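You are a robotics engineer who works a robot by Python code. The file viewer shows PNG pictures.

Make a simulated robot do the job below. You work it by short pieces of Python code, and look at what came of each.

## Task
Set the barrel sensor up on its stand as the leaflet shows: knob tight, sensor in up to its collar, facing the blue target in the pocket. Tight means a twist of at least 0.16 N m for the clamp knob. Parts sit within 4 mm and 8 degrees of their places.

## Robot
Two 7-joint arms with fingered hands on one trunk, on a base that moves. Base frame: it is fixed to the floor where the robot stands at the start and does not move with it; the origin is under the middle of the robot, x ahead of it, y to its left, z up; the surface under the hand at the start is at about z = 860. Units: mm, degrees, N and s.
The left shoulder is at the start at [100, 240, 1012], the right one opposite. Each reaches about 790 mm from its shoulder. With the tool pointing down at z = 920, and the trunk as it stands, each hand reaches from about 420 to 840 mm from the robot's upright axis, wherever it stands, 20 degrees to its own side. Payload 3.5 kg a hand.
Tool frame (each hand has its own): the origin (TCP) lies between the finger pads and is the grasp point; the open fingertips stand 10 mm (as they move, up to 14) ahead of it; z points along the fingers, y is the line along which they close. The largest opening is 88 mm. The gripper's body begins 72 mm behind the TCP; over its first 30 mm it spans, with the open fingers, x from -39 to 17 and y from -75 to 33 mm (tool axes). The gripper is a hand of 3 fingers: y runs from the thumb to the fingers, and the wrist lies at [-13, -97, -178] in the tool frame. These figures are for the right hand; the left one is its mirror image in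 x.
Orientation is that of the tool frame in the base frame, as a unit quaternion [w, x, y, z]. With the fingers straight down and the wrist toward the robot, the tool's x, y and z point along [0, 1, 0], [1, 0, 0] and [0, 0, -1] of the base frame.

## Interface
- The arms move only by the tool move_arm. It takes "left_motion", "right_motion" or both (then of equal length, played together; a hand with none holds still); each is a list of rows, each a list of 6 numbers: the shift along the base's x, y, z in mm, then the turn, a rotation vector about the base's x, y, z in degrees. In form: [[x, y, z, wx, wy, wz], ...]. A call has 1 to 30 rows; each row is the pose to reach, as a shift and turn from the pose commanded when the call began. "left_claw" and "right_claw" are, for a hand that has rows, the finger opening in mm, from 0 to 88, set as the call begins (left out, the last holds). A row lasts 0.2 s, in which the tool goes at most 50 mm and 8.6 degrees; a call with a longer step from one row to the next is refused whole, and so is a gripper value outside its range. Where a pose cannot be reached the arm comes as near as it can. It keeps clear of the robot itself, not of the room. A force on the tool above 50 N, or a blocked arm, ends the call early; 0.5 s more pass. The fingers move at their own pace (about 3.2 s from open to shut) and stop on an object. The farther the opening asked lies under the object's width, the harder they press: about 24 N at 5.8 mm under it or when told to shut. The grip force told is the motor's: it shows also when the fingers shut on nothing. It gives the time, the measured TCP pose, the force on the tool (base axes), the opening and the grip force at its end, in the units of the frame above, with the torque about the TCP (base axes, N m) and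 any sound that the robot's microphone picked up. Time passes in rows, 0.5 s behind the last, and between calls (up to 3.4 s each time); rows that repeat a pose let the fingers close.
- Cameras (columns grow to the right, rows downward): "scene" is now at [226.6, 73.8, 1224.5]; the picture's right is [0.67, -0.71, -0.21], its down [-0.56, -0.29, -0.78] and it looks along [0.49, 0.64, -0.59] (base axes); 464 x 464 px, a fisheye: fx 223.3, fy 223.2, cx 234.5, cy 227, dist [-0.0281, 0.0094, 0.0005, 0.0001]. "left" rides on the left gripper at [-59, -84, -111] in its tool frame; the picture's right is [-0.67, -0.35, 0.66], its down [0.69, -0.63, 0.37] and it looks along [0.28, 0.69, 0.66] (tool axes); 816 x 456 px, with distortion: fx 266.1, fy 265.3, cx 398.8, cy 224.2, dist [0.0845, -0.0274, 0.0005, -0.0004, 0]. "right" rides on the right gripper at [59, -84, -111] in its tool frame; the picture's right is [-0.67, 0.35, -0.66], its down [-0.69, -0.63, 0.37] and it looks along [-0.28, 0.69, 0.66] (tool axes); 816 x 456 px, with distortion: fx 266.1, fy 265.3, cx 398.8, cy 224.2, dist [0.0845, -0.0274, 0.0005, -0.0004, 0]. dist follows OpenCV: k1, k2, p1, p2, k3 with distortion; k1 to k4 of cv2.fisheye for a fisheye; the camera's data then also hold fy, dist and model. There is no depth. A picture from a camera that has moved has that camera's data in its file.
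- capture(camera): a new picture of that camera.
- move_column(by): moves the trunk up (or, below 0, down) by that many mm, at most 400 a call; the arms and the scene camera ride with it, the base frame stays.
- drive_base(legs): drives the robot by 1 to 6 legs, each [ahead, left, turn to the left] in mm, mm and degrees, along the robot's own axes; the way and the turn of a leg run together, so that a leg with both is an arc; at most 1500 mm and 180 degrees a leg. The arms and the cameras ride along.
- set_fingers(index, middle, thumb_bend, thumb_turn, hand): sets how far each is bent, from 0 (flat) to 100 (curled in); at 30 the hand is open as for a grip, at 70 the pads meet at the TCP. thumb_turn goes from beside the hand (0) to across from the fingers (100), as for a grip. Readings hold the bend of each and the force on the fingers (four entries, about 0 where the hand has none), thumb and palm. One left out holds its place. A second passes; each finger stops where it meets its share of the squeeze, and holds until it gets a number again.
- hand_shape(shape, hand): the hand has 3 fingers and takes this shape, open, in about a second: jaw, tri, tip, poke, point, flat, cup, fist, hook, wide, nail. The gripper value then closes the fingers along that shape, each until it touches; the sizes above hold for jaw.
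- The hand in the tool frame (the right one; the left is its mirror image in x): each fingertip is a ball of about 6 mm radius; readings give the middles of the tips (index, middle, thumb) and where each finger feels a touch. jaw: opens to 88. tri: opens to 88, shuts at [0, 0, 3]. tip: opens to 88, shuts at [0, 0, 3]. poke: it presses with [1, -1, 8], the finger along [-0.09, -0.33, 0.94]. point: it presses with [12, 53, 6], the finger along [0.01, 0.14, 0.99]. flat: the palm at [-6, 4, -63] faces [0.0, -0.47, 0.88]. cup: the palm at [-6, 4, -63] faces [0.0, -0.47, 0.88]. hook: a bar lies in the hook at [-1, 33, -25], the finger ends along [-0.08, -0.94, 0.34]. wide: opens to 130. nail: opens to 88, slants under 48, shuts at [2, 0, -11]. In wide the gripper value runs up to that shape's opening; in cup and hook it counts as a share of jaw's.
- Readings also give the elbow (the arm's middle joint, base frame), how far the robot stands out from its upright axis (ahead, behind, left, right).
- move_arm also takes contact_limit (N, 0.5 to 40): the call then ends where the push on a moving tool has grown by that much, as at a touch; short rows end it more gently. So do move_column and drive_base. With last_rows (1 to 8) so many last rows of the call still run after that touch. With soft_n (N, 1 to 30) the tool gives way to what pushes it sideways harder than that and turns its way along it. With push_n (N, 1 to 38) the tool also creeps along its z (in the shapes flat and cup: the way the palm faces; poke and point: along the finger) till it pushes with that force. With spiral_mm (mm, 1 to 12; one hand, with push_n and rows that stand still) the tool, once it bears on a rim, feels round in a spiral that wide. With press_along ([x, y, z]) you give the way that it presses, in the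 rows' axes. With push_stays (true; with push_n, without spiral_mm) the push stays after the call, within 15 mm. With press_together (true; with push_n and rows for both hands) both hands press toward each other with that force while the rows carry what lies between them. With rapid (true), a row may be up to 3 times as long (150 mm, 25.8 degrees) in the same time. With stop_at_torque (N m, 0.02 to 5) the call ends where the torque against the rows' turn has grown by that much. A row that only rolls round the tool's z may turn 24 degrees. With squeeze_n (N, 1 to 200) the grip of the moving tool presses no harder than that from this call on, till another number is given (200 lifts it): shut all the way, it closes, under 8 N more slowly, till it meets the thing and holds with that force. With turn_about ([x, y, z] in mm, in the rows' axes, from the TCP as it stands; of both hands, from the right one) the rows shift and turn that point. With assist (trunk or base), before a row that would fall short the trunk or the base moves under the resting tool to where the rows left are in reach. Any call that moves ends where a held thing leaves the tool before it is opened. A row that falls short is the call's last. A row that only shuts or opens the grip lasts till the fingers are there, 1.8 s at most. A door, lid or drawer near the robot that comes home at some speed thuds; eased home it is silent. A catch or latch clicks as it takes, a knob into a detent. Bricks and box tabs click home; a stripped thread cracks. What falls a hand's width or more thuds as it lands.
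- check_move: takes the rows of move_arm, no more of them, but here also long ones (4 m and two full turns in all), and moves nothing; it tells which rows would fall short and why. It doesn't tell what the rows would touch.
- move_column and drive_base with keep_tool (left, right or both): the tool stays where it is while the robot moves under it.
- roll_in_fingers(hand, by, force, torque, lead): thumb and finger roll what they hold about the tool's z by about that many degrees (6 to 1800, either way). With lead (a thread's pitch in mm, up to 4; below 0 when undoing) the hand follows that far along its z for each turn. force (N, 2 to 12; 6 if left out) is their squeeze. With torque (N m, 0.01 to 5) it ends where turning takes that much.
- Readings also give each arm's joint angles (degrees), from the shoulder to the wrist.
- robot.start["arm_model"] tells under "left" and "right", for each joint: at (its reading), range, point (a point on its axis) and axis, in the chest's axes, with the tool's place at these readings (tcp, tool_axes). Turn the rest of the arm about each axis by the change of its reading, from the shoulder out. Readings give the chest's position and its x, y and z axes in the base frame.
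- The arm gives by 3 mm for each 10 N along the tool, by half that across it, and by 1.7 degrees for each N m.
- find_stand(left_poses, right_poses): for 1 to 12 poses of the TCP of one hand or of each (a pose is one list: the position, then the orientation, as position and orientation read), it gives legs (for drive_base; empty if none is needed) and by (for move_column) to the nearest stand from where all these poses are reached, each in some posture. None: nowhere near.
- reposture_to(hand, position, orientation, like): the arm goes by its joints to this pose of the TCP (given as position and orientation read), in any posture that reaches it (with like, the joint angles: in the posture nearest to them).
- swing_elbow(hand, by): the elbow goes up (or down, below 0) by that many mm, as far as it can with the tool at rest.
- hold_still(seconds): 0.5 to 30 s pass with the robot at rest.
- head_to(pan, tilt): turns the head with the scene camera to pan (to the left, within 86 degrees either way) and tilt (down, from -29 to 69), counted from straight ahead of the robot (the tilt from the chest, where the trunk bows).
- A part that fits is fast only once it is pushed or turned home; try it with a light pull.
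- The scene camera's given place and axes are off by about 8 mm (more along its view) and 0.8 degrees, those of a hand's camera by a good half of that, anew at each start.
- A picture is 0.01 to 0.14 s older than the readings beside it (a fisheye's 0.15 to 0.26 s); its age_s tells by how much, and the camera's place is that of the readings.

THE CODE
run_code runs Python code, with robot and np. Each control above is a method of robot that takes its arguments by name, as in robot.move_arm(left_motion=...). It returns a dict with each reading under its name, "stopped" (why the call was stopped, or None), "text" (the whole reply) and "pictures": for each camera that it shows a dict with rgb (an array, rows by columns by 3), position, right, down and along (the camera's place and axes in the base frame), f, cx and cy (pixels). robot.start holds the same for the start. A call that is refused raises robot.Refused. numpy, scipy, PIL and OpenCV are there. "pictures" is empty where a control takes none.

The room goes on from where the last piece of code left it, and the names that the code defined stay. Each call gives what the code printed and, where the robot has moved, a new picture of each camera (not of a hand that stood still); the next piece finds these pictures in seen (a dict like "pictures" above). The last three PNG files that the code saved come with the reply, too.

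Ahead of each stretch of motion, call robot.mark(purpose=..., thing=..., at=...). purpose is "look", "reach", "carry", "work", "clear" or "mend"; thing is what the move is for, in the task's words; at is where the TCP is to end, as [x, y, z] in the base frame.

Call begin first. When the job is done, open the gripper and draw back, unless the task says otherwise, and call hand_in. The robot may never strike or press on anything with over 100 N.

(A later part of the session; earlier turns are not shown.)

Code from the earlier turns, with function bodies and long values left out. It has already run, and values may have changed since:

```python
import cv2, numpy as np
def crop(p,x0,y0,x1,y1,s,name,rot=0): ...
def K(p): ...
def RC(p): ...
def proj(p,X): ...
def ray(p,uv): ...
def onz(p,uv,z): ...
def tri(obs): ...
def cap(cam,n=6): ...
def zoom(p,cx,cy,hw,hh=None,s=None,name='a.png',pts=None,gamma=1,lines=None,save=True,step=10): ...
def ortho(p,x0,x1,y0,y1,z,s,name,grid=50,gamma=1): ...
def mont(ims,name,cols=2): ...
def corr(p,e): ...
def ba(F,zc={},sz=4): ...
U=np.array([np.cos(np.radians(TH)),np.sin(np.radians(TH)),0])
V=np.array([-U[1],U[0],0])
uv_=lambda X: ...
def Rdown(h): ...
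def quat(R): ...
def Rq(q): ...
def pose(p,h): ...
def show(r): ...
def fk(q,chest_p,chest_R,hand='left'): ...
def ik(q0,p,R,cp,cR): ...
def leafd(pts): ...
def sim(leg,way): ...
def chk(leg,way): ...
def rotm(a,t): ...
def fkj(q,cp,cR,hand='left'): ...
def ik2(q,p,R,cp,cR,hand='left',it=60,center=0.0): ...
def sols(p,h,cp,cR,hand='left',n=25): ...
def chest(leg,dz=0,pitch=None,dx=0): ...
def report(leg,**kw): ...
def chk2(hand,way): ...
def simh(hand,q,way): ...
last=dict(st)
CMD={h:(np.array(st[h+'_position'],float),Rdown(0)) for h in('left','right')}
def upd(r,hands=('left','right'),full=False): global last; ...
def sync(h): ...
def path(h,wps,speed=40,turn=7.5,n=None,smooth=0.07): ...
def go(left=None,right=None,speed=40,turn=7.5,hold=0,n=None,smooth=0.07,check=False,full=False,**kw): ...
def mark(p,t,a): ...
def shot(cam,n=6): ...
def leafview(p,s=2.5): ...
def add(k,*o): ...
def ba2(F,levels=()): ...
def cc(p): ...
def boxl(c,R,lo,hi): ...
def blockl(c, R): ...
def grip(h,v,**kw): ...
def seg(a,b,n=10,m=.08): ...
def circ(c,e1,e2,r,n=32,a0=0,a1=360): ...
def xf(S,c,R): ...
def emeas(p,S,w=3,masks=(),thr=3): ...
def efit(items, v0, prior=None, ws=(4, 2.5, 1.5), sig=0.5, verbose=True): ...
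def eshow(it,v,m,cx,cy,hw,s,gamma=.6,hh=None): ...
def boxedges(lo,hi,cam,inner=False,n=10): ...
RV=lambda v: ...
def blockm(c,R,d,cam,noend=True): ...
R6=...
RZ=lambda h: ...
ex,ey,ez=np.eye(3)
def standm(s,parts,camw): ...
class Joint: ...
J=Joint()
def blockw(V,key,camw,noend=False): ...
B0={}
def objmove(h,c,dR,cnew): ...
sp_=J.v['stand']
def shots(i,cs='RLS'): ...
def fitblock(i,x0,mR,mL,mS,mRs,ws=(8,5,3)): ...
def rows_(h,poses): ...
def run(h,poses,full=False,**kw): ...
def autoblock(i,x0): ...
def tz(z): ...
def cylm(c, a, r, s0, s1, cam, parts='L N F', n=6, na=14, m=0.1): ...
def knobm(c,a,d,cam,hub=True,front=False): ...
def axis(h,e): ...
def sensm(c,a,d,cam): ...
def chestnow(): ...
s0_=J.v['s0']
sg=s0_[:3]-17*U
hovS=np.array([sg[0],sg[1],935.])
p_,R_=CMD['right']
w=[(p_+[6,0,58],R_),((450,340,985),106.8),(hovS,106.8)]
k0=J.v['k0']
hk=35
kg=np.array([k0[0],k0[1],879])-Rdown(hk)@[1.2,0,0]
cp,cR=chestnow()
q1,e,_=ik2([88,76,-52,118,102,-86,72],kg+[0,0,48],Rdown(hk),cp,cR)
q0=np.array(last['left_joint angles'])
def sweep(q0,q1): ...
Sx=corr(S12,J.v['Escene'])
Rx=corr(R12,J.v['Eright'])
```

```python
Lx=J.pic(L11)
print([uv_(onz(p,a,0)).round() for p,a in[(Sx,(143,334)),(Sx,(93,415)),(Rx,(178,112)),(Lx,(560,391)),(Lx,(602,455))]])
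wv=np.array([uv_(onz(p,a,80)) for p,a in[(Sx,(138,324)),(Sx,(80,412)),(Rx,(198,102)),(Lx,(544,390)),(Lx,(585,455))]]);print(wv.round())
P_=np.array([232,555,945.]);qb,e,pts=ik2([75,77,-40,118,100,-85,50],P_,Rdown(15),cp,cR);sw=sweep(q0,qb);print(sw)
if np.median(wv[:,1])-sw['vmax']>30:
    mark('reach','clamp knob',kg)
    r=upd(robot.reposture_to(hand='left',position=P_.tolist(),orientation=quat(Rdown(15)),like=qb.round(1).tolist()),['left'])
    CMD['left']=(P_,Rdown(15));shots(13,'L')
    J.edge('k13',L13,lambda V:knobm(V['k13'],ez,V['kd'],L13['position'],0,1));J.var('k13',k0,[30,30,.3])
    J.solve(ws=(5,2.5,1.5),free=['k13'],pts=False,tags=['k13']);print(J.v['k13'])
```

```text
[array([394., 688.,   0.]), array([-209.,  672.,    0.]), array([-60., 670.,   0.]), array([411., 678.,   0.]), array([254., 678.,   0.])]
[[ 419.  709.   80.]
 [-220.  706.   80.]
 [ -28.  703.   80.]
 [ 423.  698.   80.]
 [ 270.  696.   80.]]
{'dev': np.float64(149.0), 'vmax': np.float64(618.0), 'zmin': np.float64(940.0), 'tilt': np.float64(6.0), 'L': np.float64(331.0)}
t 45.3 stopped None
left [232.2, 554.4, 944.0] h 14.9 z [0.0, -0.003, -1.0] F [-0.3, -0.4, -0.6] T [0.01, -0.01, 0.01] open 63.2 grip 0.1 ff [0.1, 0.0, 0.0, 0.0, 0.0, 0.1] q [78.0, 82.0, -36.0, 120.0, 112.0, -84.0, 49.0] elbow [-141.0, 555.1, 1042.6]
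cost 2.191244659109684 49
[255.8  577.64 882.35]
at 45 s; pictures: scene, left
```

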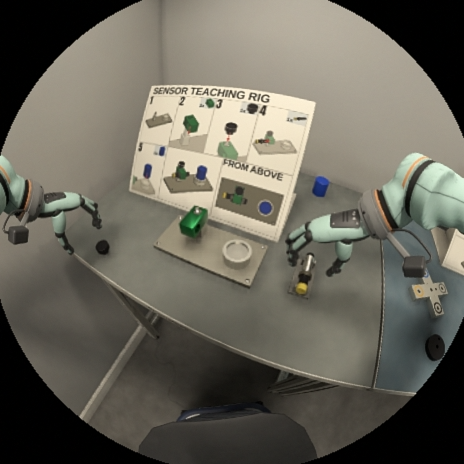

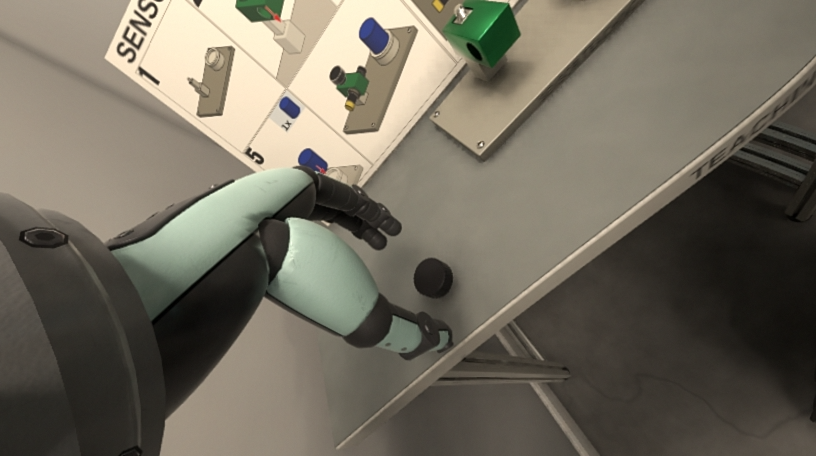

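```python
hk=28
kg=np.array([256.0,576.8,879.3])-Rdown(hk)@[1.2,0,0]
mark('reach','clamp knob',kg)
w=[(kg+[0,0,28],hk),(kg,hk)]
if go(left=w,speed=22,check=True):
    r=go(left=w,speed=22,left_claw=48);shots(14,'L')
    J.edge('k14',L14,lambda V:knobm(V['k14'],ez,V['kd'],L14['position'],0,1));J.var('k14',k0,[30,30,.3])
    J.solve(ws=(5,2.5,1.5),free=['k14'],pts=False,tags=['k14']);print(J.v['k14'],L14['R'].T@(J.v['k14']-L14['tcp']),L14['tips'])
    q=J.pic(L14)
    mont([J.show(L14,415,280,70,6),zoom(q,415,280,70,s=6,save=False,gamma=.6,pts=L14['tcp']+L14['tips']@L14['R'].T)],'k14.png')
```

```text
every row is in reach
left fingertips at the last pose, as now bent (base frame): [[291.0, 588.0, 875.0], [284.0, 601.0, 876.0], [224.0, 558.0, 876.0]]
t 46.8 stopped None
left [256.6, 575.8, 878.7] h 27.9 z [-0.0, -0.004, -1.0] F [-0.6, -0.1, -0.4] T [-0.01, 0.04, 0.01] open 47.7 grip 0.0 ff [0.0, 0.0, 0.0, 0.1, 0.0, 0.0] q [75.0, 76.0, -44.0, 119.0, 94.0, -83.0, 64.0] elbow [-119.8, 561.0, 1011.3]
{"left joints allow a turn about the tool's z of": [100.0, -120.0]}
cost 10.313328640496339 52
[256.84 575.49 882.15] [-0.4   0.06 -3.45] [[ -4.3  30.1   3.5]
 [  9.3  29.1   2.2]
 [ -0.9 -30.    3.3]]
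at 47 s; pictures: scene, left, k14.png
```

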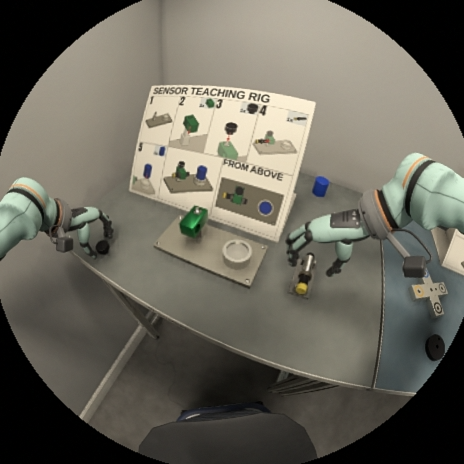

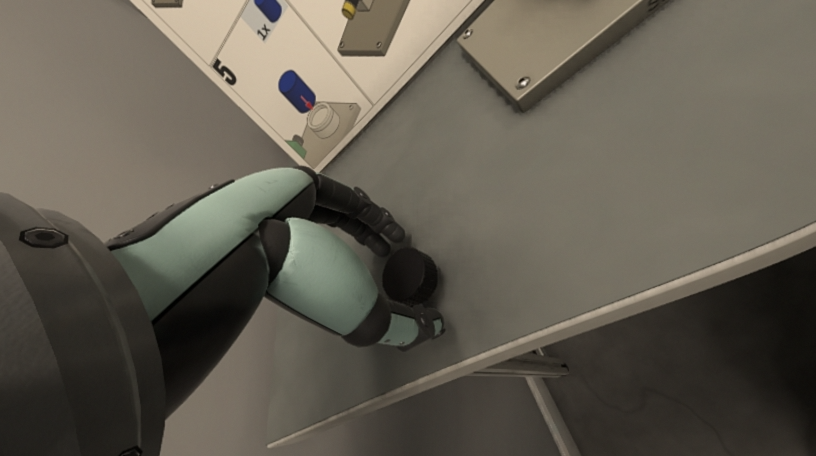

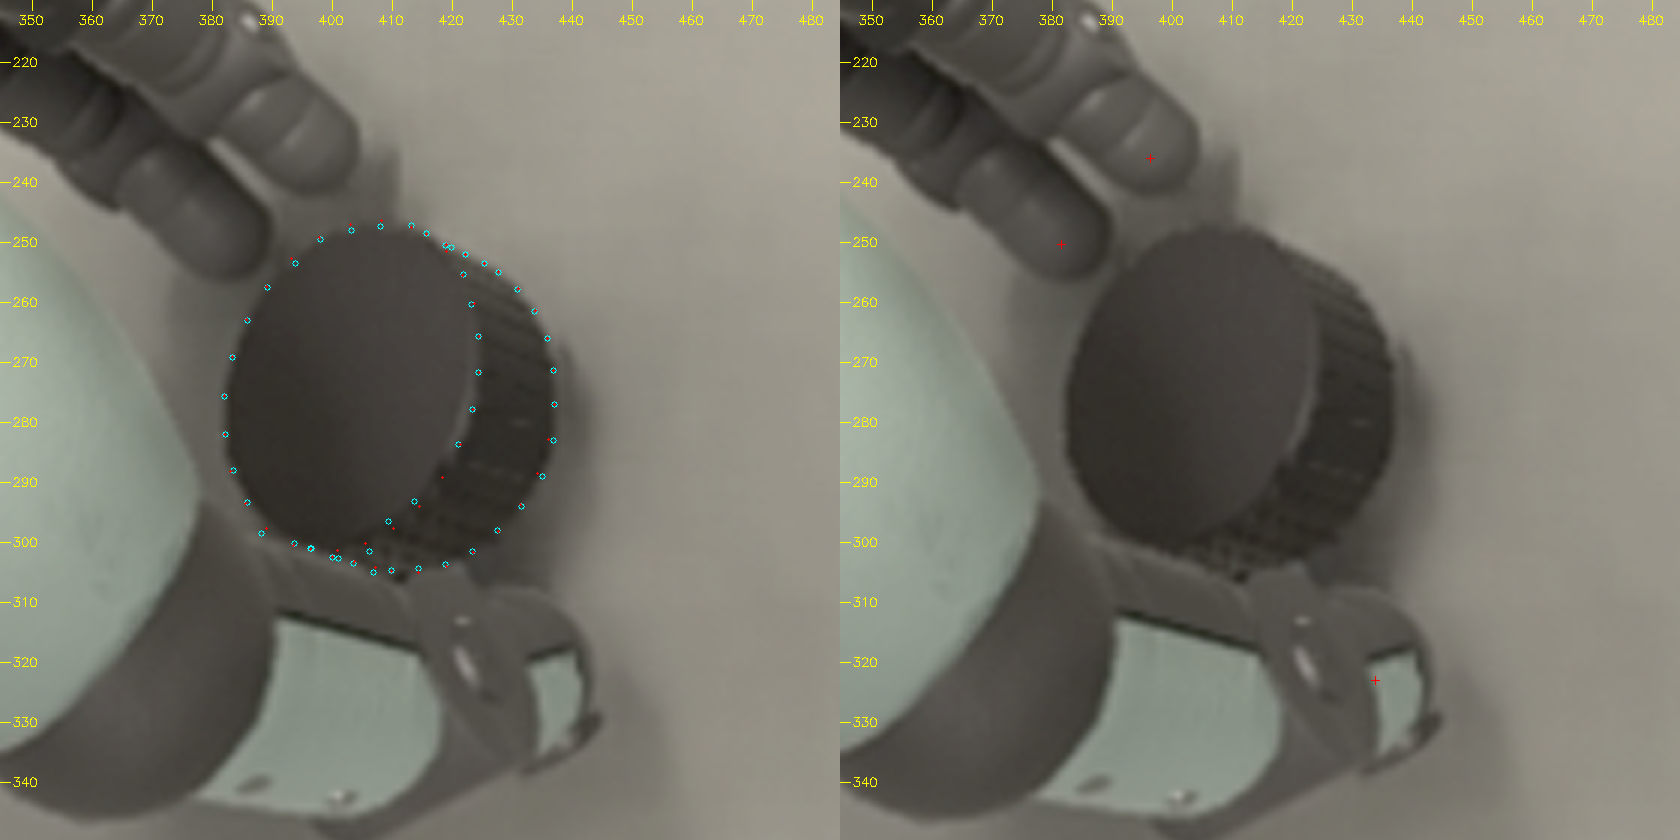

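```python
r=grip('left',0,squeeze_n=10);shots(15,'L')
mk=[[(370,285),(395,286),(420,284),(440,292),(445,330),(370,340)]]
def kax(v): return RV([v[3],v[4],0])@ez
J.edge('k15',L15,lambda V:knobm(V['k15'][:3],kax(V['k15']),V['kd'],L15['position'],0,1),mk);J.var('k15',[*J.v['k14'],0,0],[30,30,.5,20,20])
J.solve(ws=(5,2.5,1.5),free=['k15'],pts=False,tags=['k15']);print(J.v['k15'],L15['R'].T@(J.v['k15'][:3]-L15['tcp']))
mont([J.show(L15,410,275,50,9,gamma=.5)],'k15.png',1)
```

```text
t 48.5 stopped None
left [256.6, 575.7, 878.4] h 27.9 z [-0.0, -0.004, -1.0] F [0.5, -0.5, -0.1] T [0.02, -0.01, 0.03] open 22.2 grip 10.1 ff [6.0, 3.0, 0.1, 0.1, 9.3, 0.1] q [75.0, 76.0, -44.0, 119.0, 93.0, -83.0, 64.0] elbow [-119.8, 561.0, 1011.3]
{'left_mean force': [-0.09, -0.16, -0.12], 'left_touch': [[-3.9, 14.1, 4.4], [7.1, 12.4, 2.4], [0.2, -15.0, 3.0]], 'right_mean force': [0.07, -0.08, -0.06], "left joints allow a turn about the tool's z of": [100.0, -120.0]}
[[-4.9, 17.3, 3.9], [8.2, 16.5, 2.3], [0.5, -18.7, 3.1]]
cost 3.143910270927926 33
[257.34 576.68 882.33  -0.78   0.27] [ 0.5   1.1  -3.93]
at 49 s; pictures: scene, left, k15.png
```

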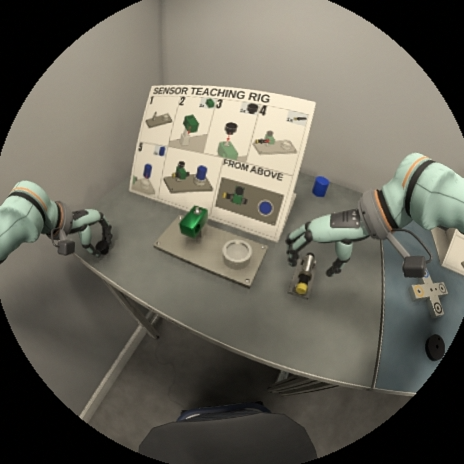

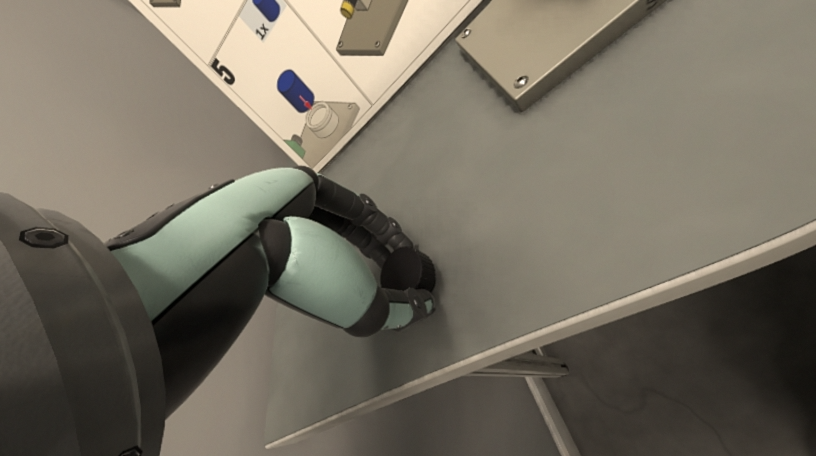

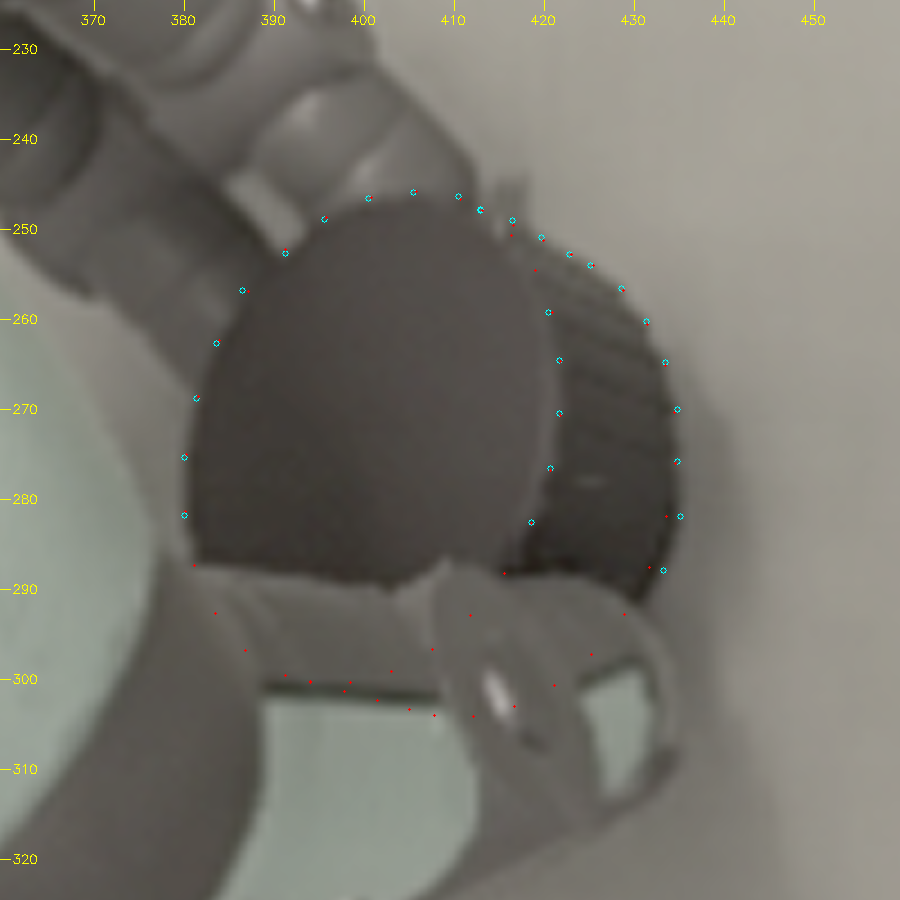

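```python
hk=60
tg=np.array([sp_[0]+.2,sp_[1]+.3,961])-Rdown(hk)@[.5,1.0,0]
mark('carry','clamp knob',tg-[0,0,8])
w=[(CMD['left'][0]+[6,-4,65],30),(tg+[-35,25,20],55),(tg+[0,0,10],hk),(tg,hk)]
if go(left=w,speed=28,smooth=.05,check=True):
    r=go(left=w,speed=28,smooth=.05);shots(16)
    mont([zoom(L16,425,280,56,s=6,save=False,gamma=.5),zoom(R16,490,132,28,s=12,save=False,gamma=.6),zoom(S16,197,208,21,s=16,save=False,gamma=.6)],'k16.png',3)
```

```text
every row is in reach
left fingertips at the last pose, as now bent (base frame): [[446.0, 466.0, 957.0], [434.0, 473.0, 958.0], [424.0, 438.0, 958.0]]
t 51.9 stopped None
left [434.7, 454.4, 961.1] h 60.0 z [0.0, 0.0, -1.0] F [-0.6, 0.1, -0.5] T [0.01, 0.02, -0.01] open 22.8 grip 10.0 ff [6.7, 3.1, 0.0, 0.0, 9.8, 0.0] q [118.0, 37.0, -71.0, 94.0, 107.0, -118.0, 130.0] elbow [122.3, 509.0, 1110.7]
{'left_touch': [[-4.0, 13.3, 3.5], [7.9, 12.9, 3.6], [-0.1, -14.5, 2.8]], "left joints allow a turn about the tool's z of": [150.0, -60.0]}
at 52 s; pictures: scene, left
```

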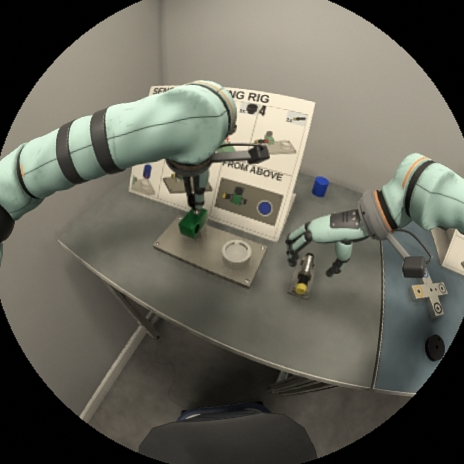

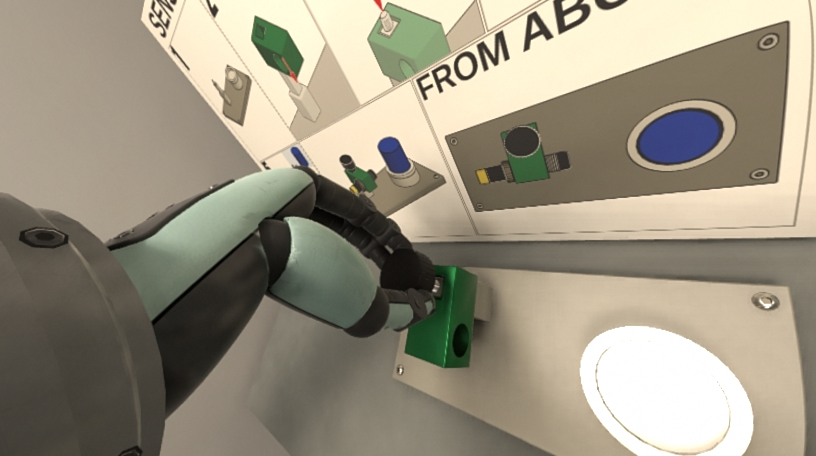

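```python
J.var('bf',[sp_[0],sp_[1],916.6,0,0,0]);B0['bf']=J.v['bf'].copy()
mLh=[[(0,180),(300,160),(400,225),(415,245),(438,262),(440,320),(400,335),(350,342),(200,456),(0,456)]]
mRh=[[(385,225),(470,165),(500,150),(816,170),(816,456),(640,456),(520,320),(420,355),(340,345),(345,305),(405,285)]]
def camfix(i,cs='RLS'):
    ps=[globals()[c+str(i)] for c in cs]
    for p in ps:
        mk={'left':mLh+[[(400,260),(492,260),(492,325),(470,370),(400,365)]],'right':mRh+[[(435,133),(460,108),(490,140),(468,175)]],'scene':[[(170,185),(215,185),(212,240),(175,236)]]}[p['cam']]
        J.edge('st%d'%i,p,lambda V,p=p:standm(V['stand'],'plate pocket',p['position']),mk)
    J.solve(ws=(4,2,1.2),free=['D'+p['name'] for p in ps],pts=False,tags=['st%d'%i]);print([J.v['D'+p['name']] for p in ps])
camfix(16)
J.edge('bf',L16,lambda V:blockw(V,'bf',L16['position']),mLh)
J.edge('bf',R16,lambda V:blockw(V,'bf',R16['position']),mRh+[[(474,110),(520,110),(520,150),(478,148)]])
J.solve(ws=(3,1.5),free=['bf'],pts=False,tags=['bf']);print('block',J.v['bf'])
J.var('k16',[*(L16['tcp']+L16['R']@[.5,1,-3.9]),0,0],[30,30,2,20,20])
J.edge('k16',L16,lambda V:knobm(V['k16'][:3],kax(V['k16']),V['kd'],L16['position'],0,1),mk)
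J.solve(ws=(4,2.5,1.5),free=['k16'],pts=False,tags=['k16']);print(J.v['k16'],J.sd)
def kl(v):
    a=kax(v);e1=np.cross(ey,a);e2=np.cross(a,e1);r,h,rh,H=J.v['kd']
    return [circ(v[:3]-a*s,e1,e2,rr,33,0,359.9)[:,:3] for s,rr in((0,r),(h,r),(20.5,8.7))]
mont([J.show(L16,430,300,70,5,gamma=.5),zoom(J.pic(R16),490,132,28,s=12,save=False,gamma=.6,lines=kl(J.v['k16'])),zoom(J.pic(S16),197,208,21,s=16,save=False,gamma=.6,lines=kl(J.v['k16'])),zoom(R16,490,132,28,s=12,save=False,gamma=.6)],'k16.png')
```

```text
cost 16.737283013473238 332
[array([ 0.19,  0.08, -0.14,  0.03,  0.03, -0.02]), array([ 0.06,  0.22,  0.13, -0.01,  0.07, -0.06]), array([ 0.17, -0.04,  0.02,  0.  ,  0.04,  0.  ])]
cost 30.4059677864045 210
block [433.01 455.32 917.65   0.57  -2.4   -0.28]
cost 6.010660052050409 31
[432.31 453.57 966.01  -0.81  -0.78] {'k16': array([0.17, 1.04, 1.16, 1.43, 1.3 ])}
at 52 s; pictures: k16.png
```

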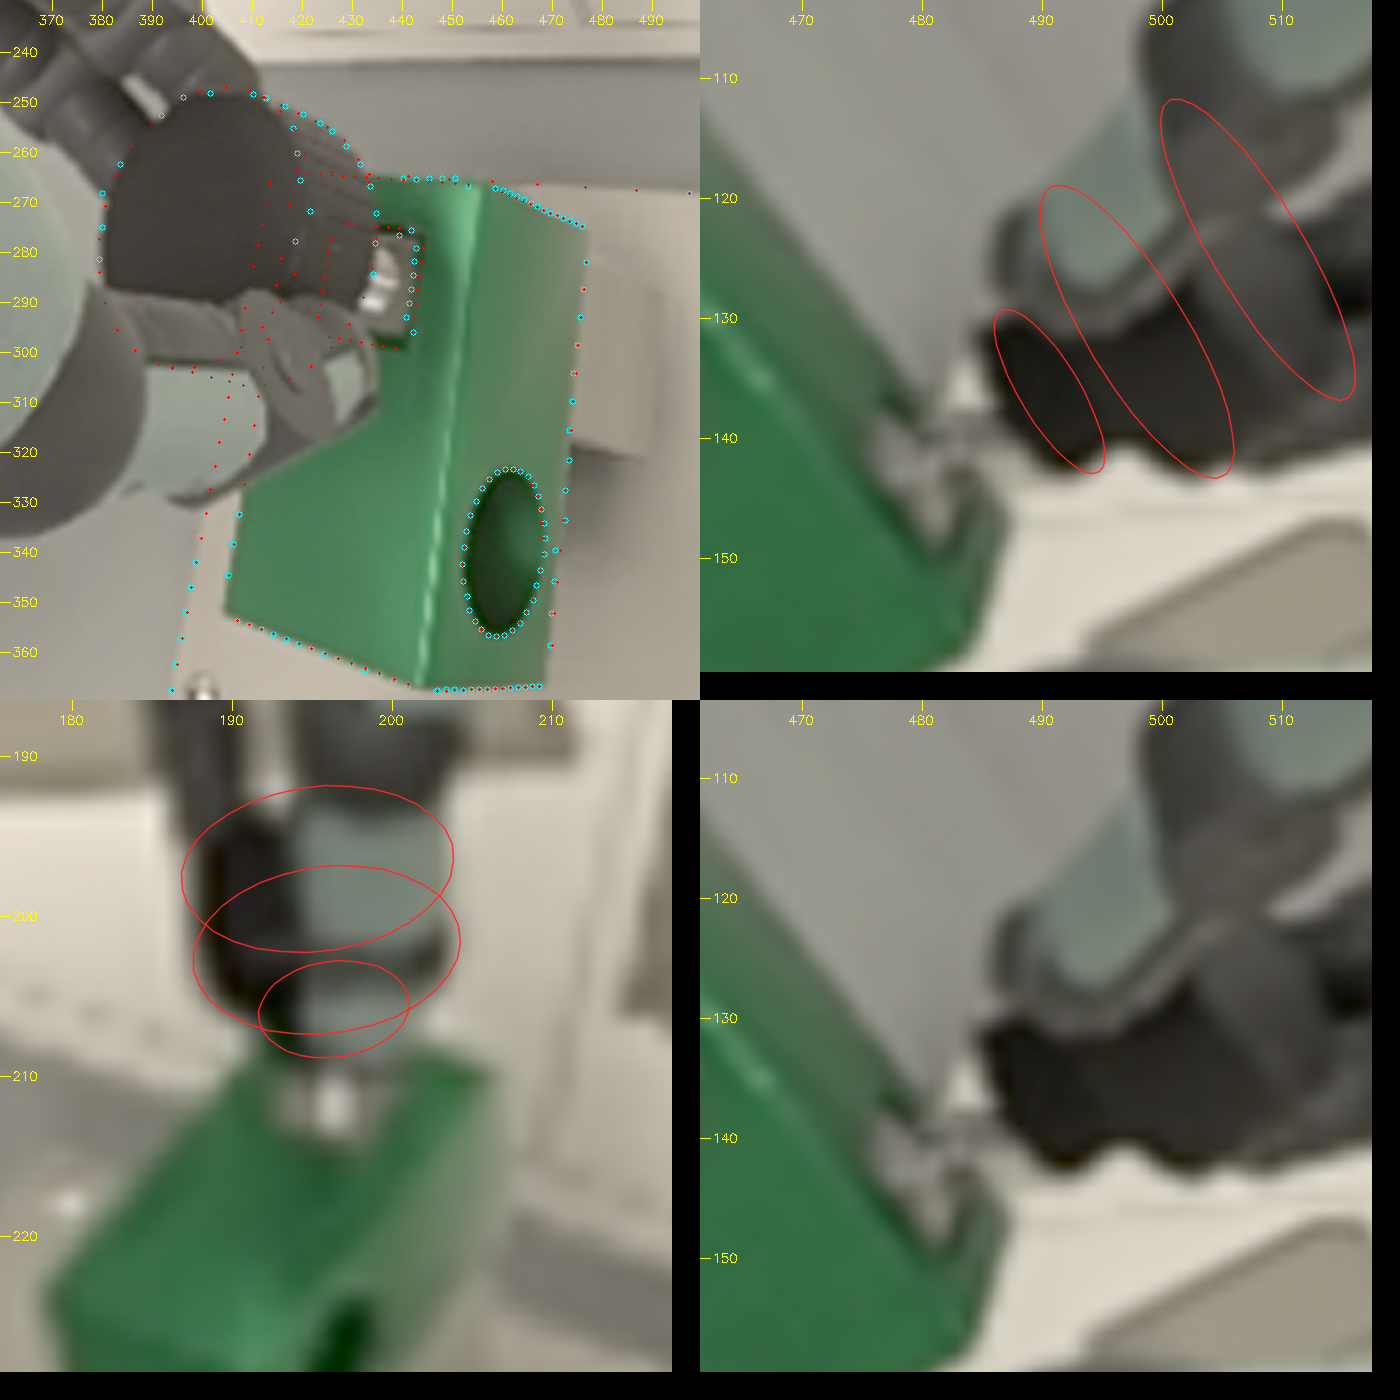

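```python
def knobm2(v,cam):
    r,h,rh,H=J.v['kd'];a=kax(v)
    return np.vstack([cylm(v[:3],a,r,-h,0,cam,'L f0 b1',4),cylm(v[:3],a,8.8,-20.7,-h,cam,'f0')])
J.edge('k16',R16,lambda V:knobm2(V['k16'],R16['position']),[[(484,118),(500,105),(520,105),(520,141),(508,140),(500,138),(486,129)]])
J.edge('k16',S16,lambda V:knobm2(V['k16'],S16['position']),[[(184,185),(208,185),(208,212),(193,212),(193,195),(184,195)]])
J.solve(ws=(2.5,1.5),free=['k16'],pts=False,tags=['k16']);kv=J.v['k16'];kb=kv[:3]-20.7*kax(kv);print(kv,J.sd,kb)
stud=np.array([433.3,455.25,937.5])
if np.linalg.norm((kb-stud)[:2])<3:
    ps_=[objmove('left',kb,np.eye(3),[stud[0],stud[1],z]) for z in(941,938.5,937,936,935,934,933,932,931)]
    r=run('left',ps_,contact_limit=3);shots(17)
    mont([zoom(L17,425,280,56,s=6,save=False,gamma=.5),zoom(R17,490,132,28,s=12,save=False,gamma=.6)],'k17.png')
```

```text
cost 13.62788247106074 71
[432.45 454.73 964.04   3.34  -0.41] {'k16': array([0.18, 0.35, 0.27, 1.09, 1.15])} [432.6  455.93 943.38]
t 53.8 stopped stopped in row 7 (left hand): the force on the tool changed by as much as was asked; the commanded pose now lies on the row's line, as far along as the tool got
left [433.7, 455.2, 954.1] h 60.0 z [0.0, 0.0, -1.0] F [2.0, 1.1, -0.1] T [-0.01, -0.03, -0.02] open 22.8 grip 9.9 ff [7.4, 3.7, 0.0, 0.0, 8.6, 0.0] q [118.0, 37.0, -72.0, 95.0, 106.0, -118.0, 131.0] elbow [119.2, 509.1, 1106.1]
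{'left_touch': [[-4.1, 13.7, 3.6], [7.6, 12.4, 3.4], [0.5, -14.9, 3.4]], "left joints allow a turn about the tool's z of": [150.0, -60.0], 'stopped in row 7 (left hand)': "the force on the tool changed by as much as was asked; the commanded pose now lies on the row's line, as far along as the tool got"}
at 54 s; pictures: scene, left, k17.png
```

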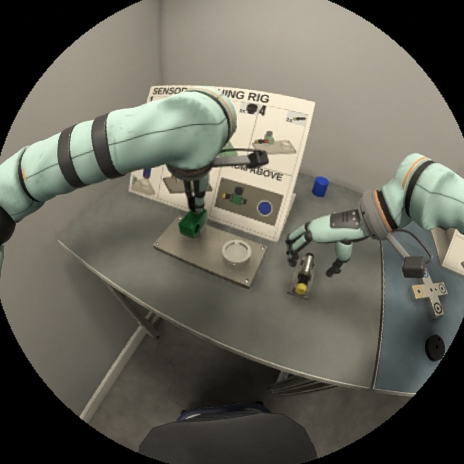

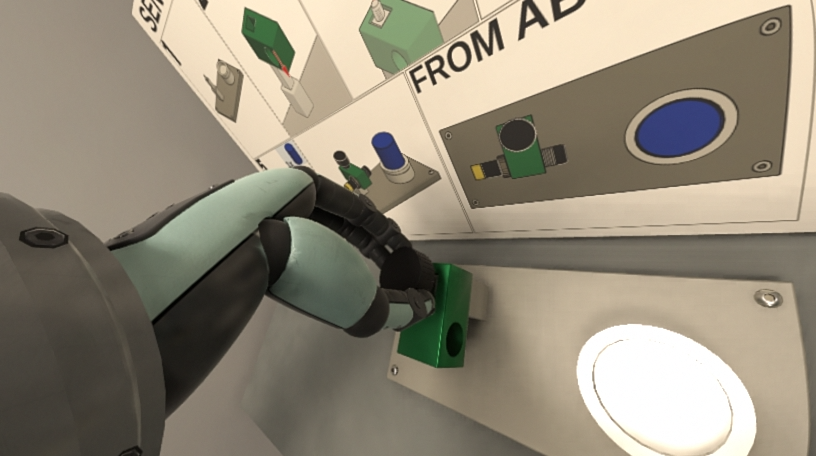

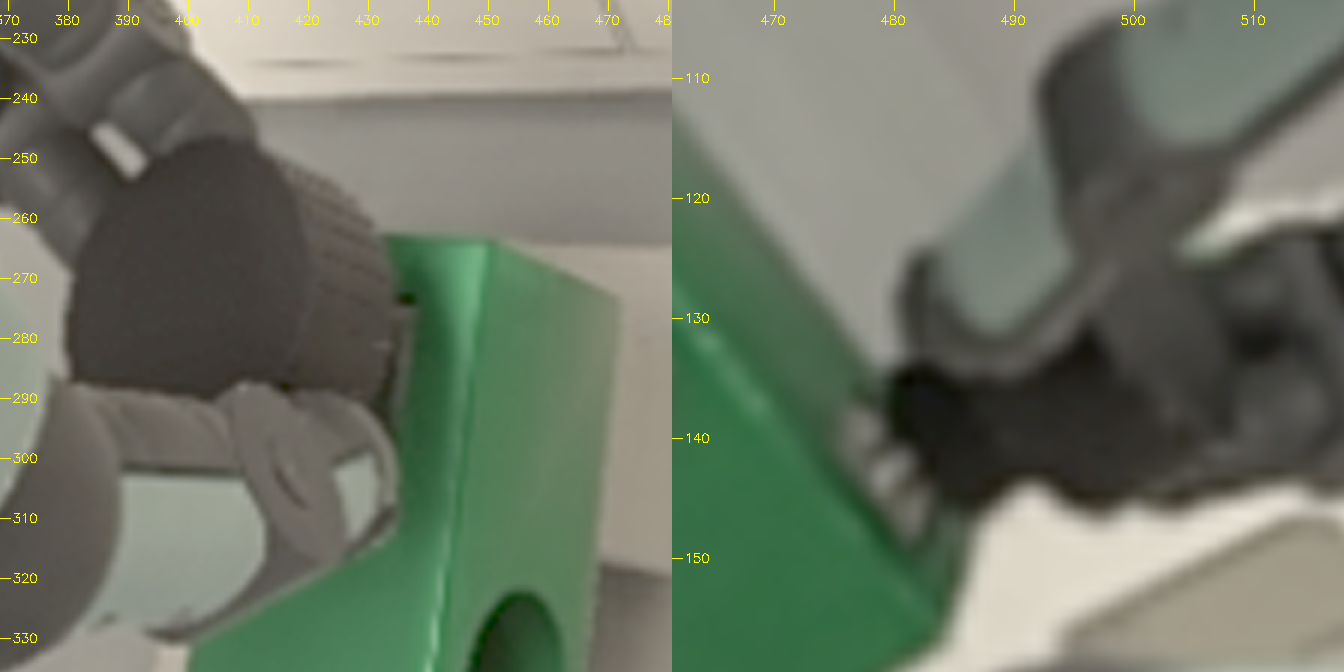

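```python
def fitknob(i,x0,mkL=None,mkR=(),cs='RL'):
    camfix(i,cs);k='k%d'%i;J.var(k,x0,[30,30,5,10,10])
    Ll=globals()['L%d'%i];Rr=globals()['R%d'%i]
    J.edge(k,Ll,lambda V:knobm(V[k][:3],kax(V[k]),V['kd'],Ll['position'],0,1),mk if mkL is None else mkL)
    J.edge(k,Rr,lambda V:knobm2(V[k],Rr['position']),mkR)
    J.solve(ws=(3,2,1.5),free=[k],pts=False,tags=[k]);print('knob',J.v[k],J.sd[k],'in hand',Ll['R'].T@(J.v[k][:3]-Ll['tcp']))
    mont([J.show(Ll,415,280,56,6,gamma=.5),J.show(Rr,488,136,28,12)],'k%d.png'%i)
mark('work','clamp knob',(434,456,952))
rows=[[.5,.4,-.5,0,0,-4]]+[[.6,.5,-.8,0,0,-a] for a in np.linspace(12,116,14)]
print(robot.check_move(left_motion=rows)['text'])
r=upd(robot.move_arm(left_motion=rows,push_n=3,stop_at_torque=0.15),['left']);sync('left');shots(18)
fitknob(18,[433.3,455.2,956,0,0])
```

```text
every row is in reach
left fingertips at the last pose, as now bent (base frame): [[440.0, 437.0, 950.0], [452.0, 445.0, 950.0], [424.0, 470.0, 950.0]]
t 57.2 stopped None
left [433.5, 453.8, 953.6] h -55.9 z [-0.005, -0.004, -1.0] F [-4.7, -1.0, 2.7] T [0.03, 0.01, 0.06] open 24.4 grip 9.7 ff [7.1, 2.4, 0.1, 0.0, 10.9, 0.1] q [99.0, 30.0, -40.0, 67.0, 138.0, -113.0, -10.0] elbow [124.0, 514.6, 1015.1]
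{'left_touch': [[-4.3, 13.0, 2.0], [7.5, 12.5, 3.5], [-1.7, -16.0, 2.4]], "left joints allow a turn about the tool's z of": [30.0, -180.0]}
cost 25.922108232388663 234
[array([ 0.25,  0.31,  0.13, -0.05,  0.02, -0.01]), array([-0.36, -0.02,  0.29,  0.01, -0.04, -0.01])]
cost 17.440659500127506 78
knob [433.88 454.69 957.27   1.18   0.48] [0.14 0.15 0.14 0.83 0.61] in hand [ 0.79 -0.52 -3.68]
at 57 s; pictures: scene, left, k18.png
```

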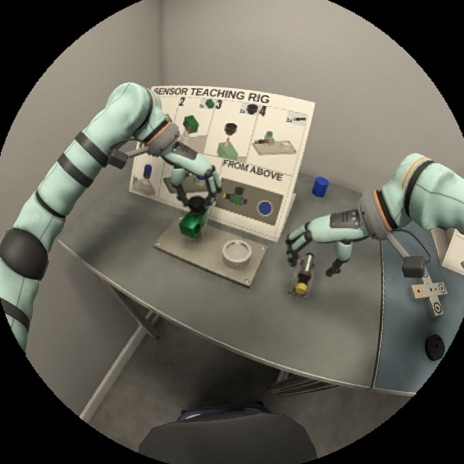

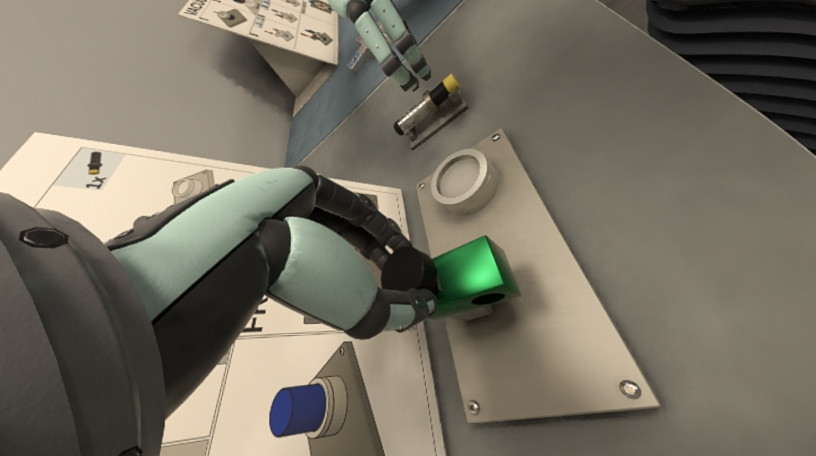

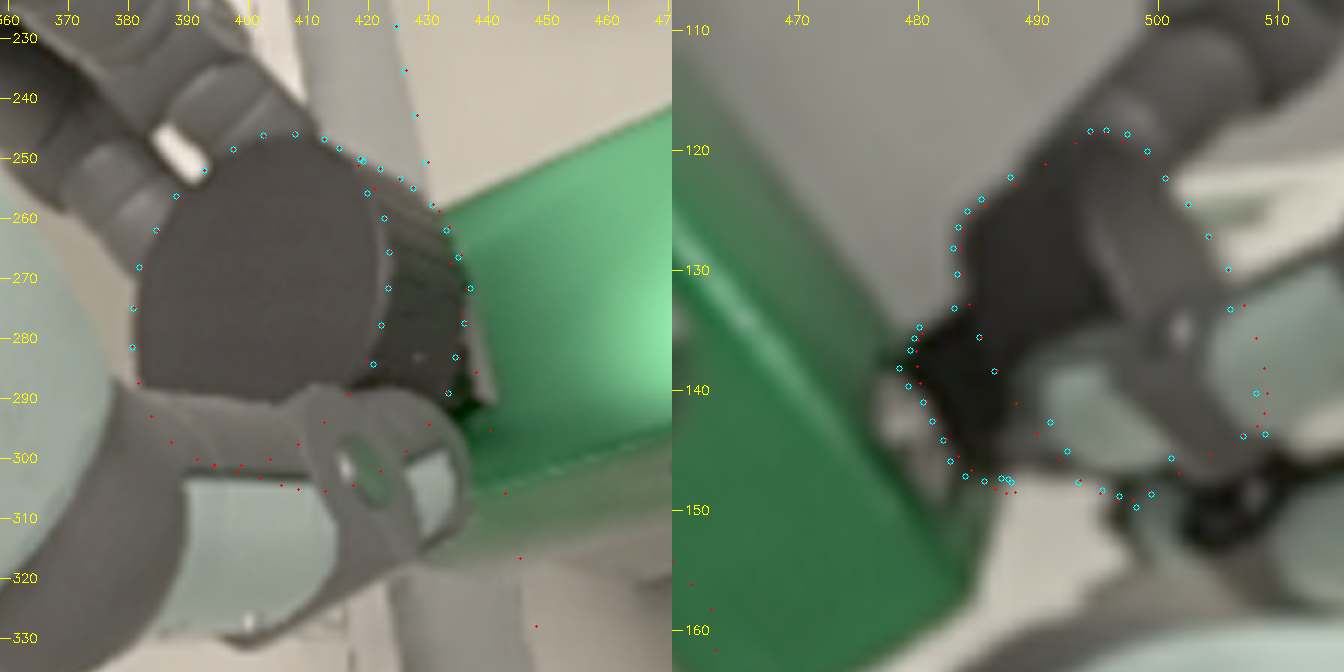

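```python
rows=[[-.9,-.2,.8,0,0,0],[-.9,-.2,1.6,0,0,0],[-.9,-.2,2.2,0,0,0],[-.9,-.2,2.2,0,0,0],[-.9,-.2,2.2,0,0,0]]
r=upd(robot.move_arm(left_motion=rows),['left']);sync('left');shots(19,'RL')
fitknob(19,[433.3,455.2,957,0,0],mkR=[[(487,137),(505,132),(520,130),(520,155),(487,155)]])
```

```text
t 58.2 stopped None
left [432.5, 454.5, 952.7] h -56.1 z [0.002, -0.001, -1.0] F [-2.1, -2.3, -3.3] T [0.01, 0.01, 0.01] open 24.1 grip 10.1 ff [7.1, 3.7, 0.0, 0.1, 9.1, 0.0] q [99.0, 30.0, -40.0, 67.0, 138.0, -113.0, -10.0] elbow [122.2, 517.6, 1016.9]
{'left_mean force': [-2.79, -2.39, -2.69], 'left_touch': [[-2.9, 13.7, 3.3], [7.1, 13.2, 3.9], [0.5, -15.3, 1.5]], 'right_mean force': [-0.07, -0.45, 0.23], "left joints allow a turn about the tool's z of": [30.0, -180.0]}
cost 17.27812213221633 240
[array([ 0.3 ,  0.33,  0.22, -0.06,  0.02, -0.01]), array([ 0.44, -0.16,  0.09,  0.  ,  0.05, -0.01])]
cost 8.809968889632817 66
knob [432.94 454.21 957.24   1.84   0.06] [0.14 0.15 0.15 0.83 0.59] in hand [ 0.21  0.5  -4.54]
at 58 s; pictures: scene, k19.png
```

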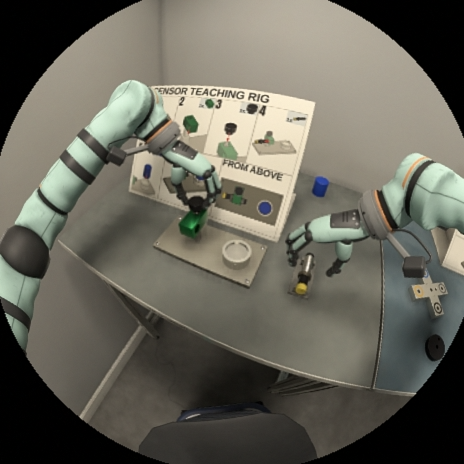

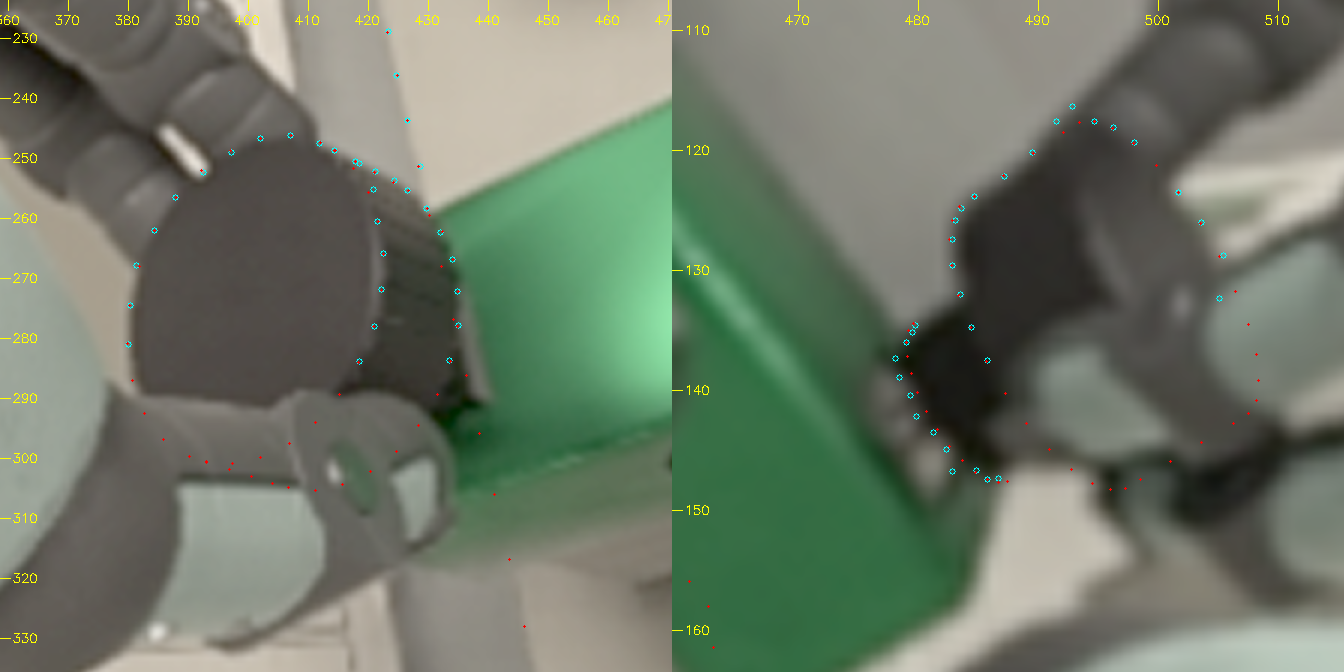

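```python
def back(by,sh=(0,0,0)):
    sh=list(map(float,sh));n=int(np.ceil((by-16)/23))
    rows=[[0]*6,sh+[0,0,8]]+[sh+[0,0,8+(by-16)*(i+1)/n] for i in range(n)]+[sh+[0,0,by]]
    return robot.move_arm(left_motion=rows,left_claw=42)
def fwd(by,tq=.13,sq=12,step=16):
    n=int(np.ceil((by-12)/step))
    rows=[[0]*6,[0,0,0,0,0,-6]]+[[0,0,0,0,0,-6-(by-12)*(i+1)/n] for i in range(n)]+[[0,0,0,0,0,-by]]
    return robot.move_arm(left_motion=rows,left_claw=0,squeeze_n=sq,stop_at_torque=tq)
print(robot.check_move(left_motion=[[0,0,0,0,0,65],[0,0,0,0,0,132]])['text'])
mark('work','clamp knob',(433,455,947))
r=upd(back(132,(-.5,-.5,-1.4)),['left'])
if not r['stopped']:
    shots(20,'RL')
    r=upd(fwd(132),['left']);shots(21,'RL')
    fitknob(21,[433.3,455.2,956,0,0],mkR=[[(487,137),(505,132),(520,130),(520,155),(487,155)]])
```

```text
every row is in reach
left fingertips at the last pose, as now bent (base frame): [[443.0, 469.0, 950.0], [429.0, 473.0, 951.0], [429.0, 436.0, 952.0]]
t 62.5 stopped None
left [432.8, 453.5, 951.9] h 76.1 z [-0.004, 0.0, -1.0] F [0.1, 0.4, 0.5] T [-0.01, 0.01, 0.0] open 41.1 grip 0.0 ff [0.0, 0.0, 0.0, 0.0, 0.0, 0.0] q [126.0, 33.0, -83.0, 89.0, 117.0, -120.0, 147.0] elbow [134.6, 483.7, 1142.4]
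{"left joints allow a turn about the tool's z of": [160.0, -50.0]}
t 66.2 stopped None
left [433.0, 453.2, 952.4] h -55.9 z [0.002, -0.008, -1.0] F [-2.9, 4.7, 0.1] T [0.07, 0.06, 0.01] open 23.2 grip 12.1 ff [5.7, 2.8, 0.0, 0.0, 12.4, 0.1] q [99.0, 31.0, -41.0, 68.0, 138.0, -112.0, -10.0] elbow [122.4, 516.8, 1013.3]
{'left_touch': [[-3.6, 13.2, 3.2], [7.5, 13.0, 3.1], [0.1, -16.0, 1.4]], "left joints allow a turn about the tool's z of": [30.0, -180.0]}
cost 20.49580356638674 235
[array([-0.14, -0.01,  0.03, -0.01, -0.04, -0.02]), array([-0.06, -0.62, -0.81, -0.05, -0.05, -0.17])]
cost 7.969127939367192 64
knob [432.75 454.34 956.62   0.73  -0.48] [0.15 0.16 0.14 0.87 0.58] in hand [ 0.42 -1.05 -4.23]
at 66 s; pictures: scene, k21.png
```

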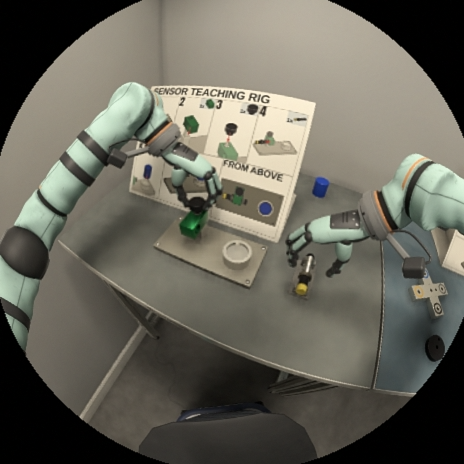

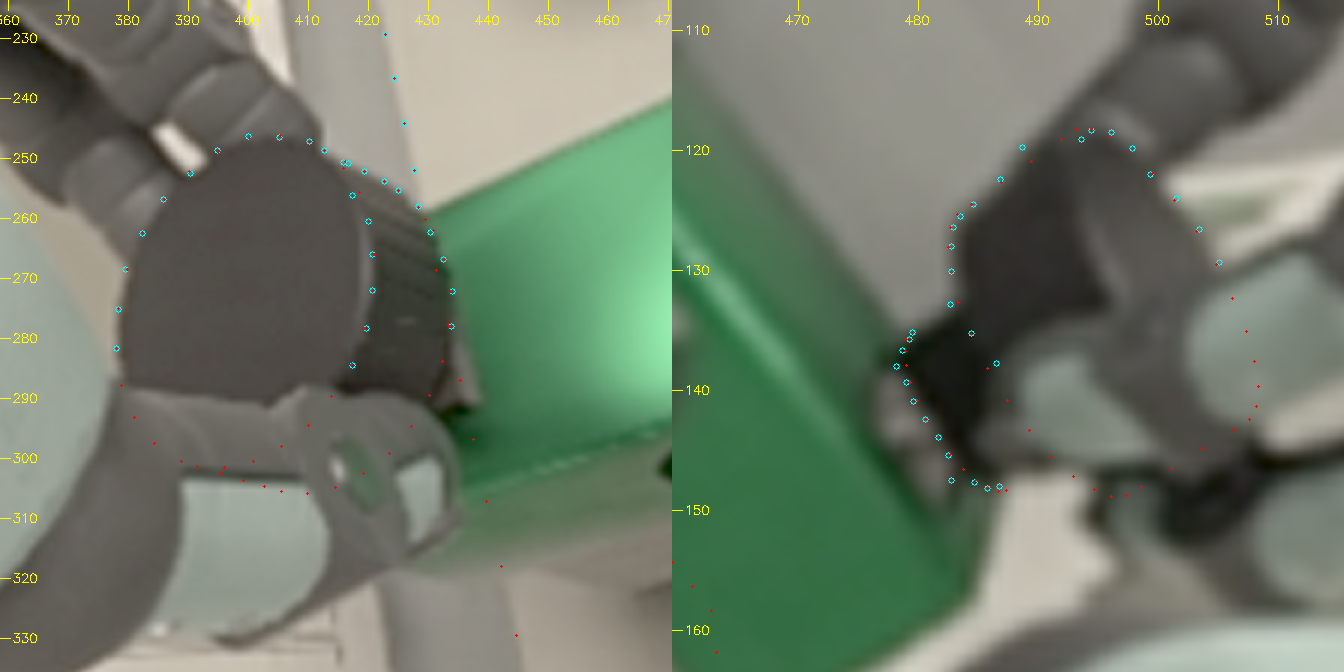

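```python
def knobz(p,z0):
    q=corr(p,J.v['Eright']+J.v['DR19'])
    it=[(lambda x:q,lambda x:knobm2(np.r_[x[:3],0,0],q['position']),[[(484,137),(505,130),(520,130),(520,158),(484,158)]])]
    x,M=efit(it,[433,455,z0],prior=lambda x:(x[:2]-[433,455])/[.5,.1],ws=(2,1.5),verbose=False);return x[2]
print([round(knobz(p,957),2) for p in(R18,R19,R21)])
kz=knobz(R21,957);nst=2
def strokes(n,dz=-.48):
    global kz,nst,r
    for i in range(n):
        F_=np.array(last['left_force']);sh=np.r_[np.clip(F_[:2]*.13,-.7,.7),dz]
        r=back(132,sh);last.update(r)
        if r['stopped']: print(r['text']);return
        r=fwd(132,step=20);last.update(r);nst+=1
        kz=knobz(cap('right'),kz-.4)
        print(nst,r['t'],r['stopped'],r['left_position'],r['left_force'],r['left_torque'],r['left_opening'],'knob top %.2f'%kz)
        if r['stopped'] or 'sound' in r['text']: print(r['text']);return
strokes(4)
```

```text
[np.float64(956.93), np.float64(956.99), np.float64(956.65)]
3 72.8 None [433.0, 453.4, 950.9] [-1.2, 2.8, 2.2] [0.04, 0.01, 0.02] 23.4 knob top 955.25
4 79.0 None [432.9, 454.8, 951.1] [0.9, 1.6, -0.2] [0.02, 0.05, 0.02] 22.1 knob top 954.75
5 85.4 None [432.9, 453.4, 950.4] [-1.3, 2.0, -0.7] [-0.02, -0.02, 0.03] 23.1 knob top 954.23
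6 91.8 None [432.8, 455.6, 948.9] [1.6, 2.1, 0.0] [-0.03, -0.01, 0.0] 22.5 knob top 952.62
at 92 s; pictures: scene
```

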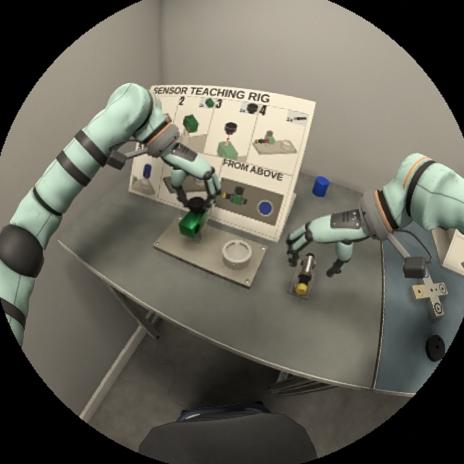

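```python
shots(22,'RL')
fitknob(22,[433.3,455.2,953.8,0,0],mkR=[[(484,137),(505,132),(520,130),(520,158),(484,158)]])
```

```text
cost 19.02674003264077 237
[array([ 0.42, -0.49, -0.36,  0.1 ,  0.08,  0.01]), array([ 0.44,  0.11,  0.01, -0.08,  0.02, -0.06])]
cost 9.184958338895056 62
knob [433.14 454.02 954.54   0.97   0.17] [0.15 0.17 0.15 0.89 0.64] in hand [-0.63  1.53 -5.63]
at 92 s; pictures: k22.png
```

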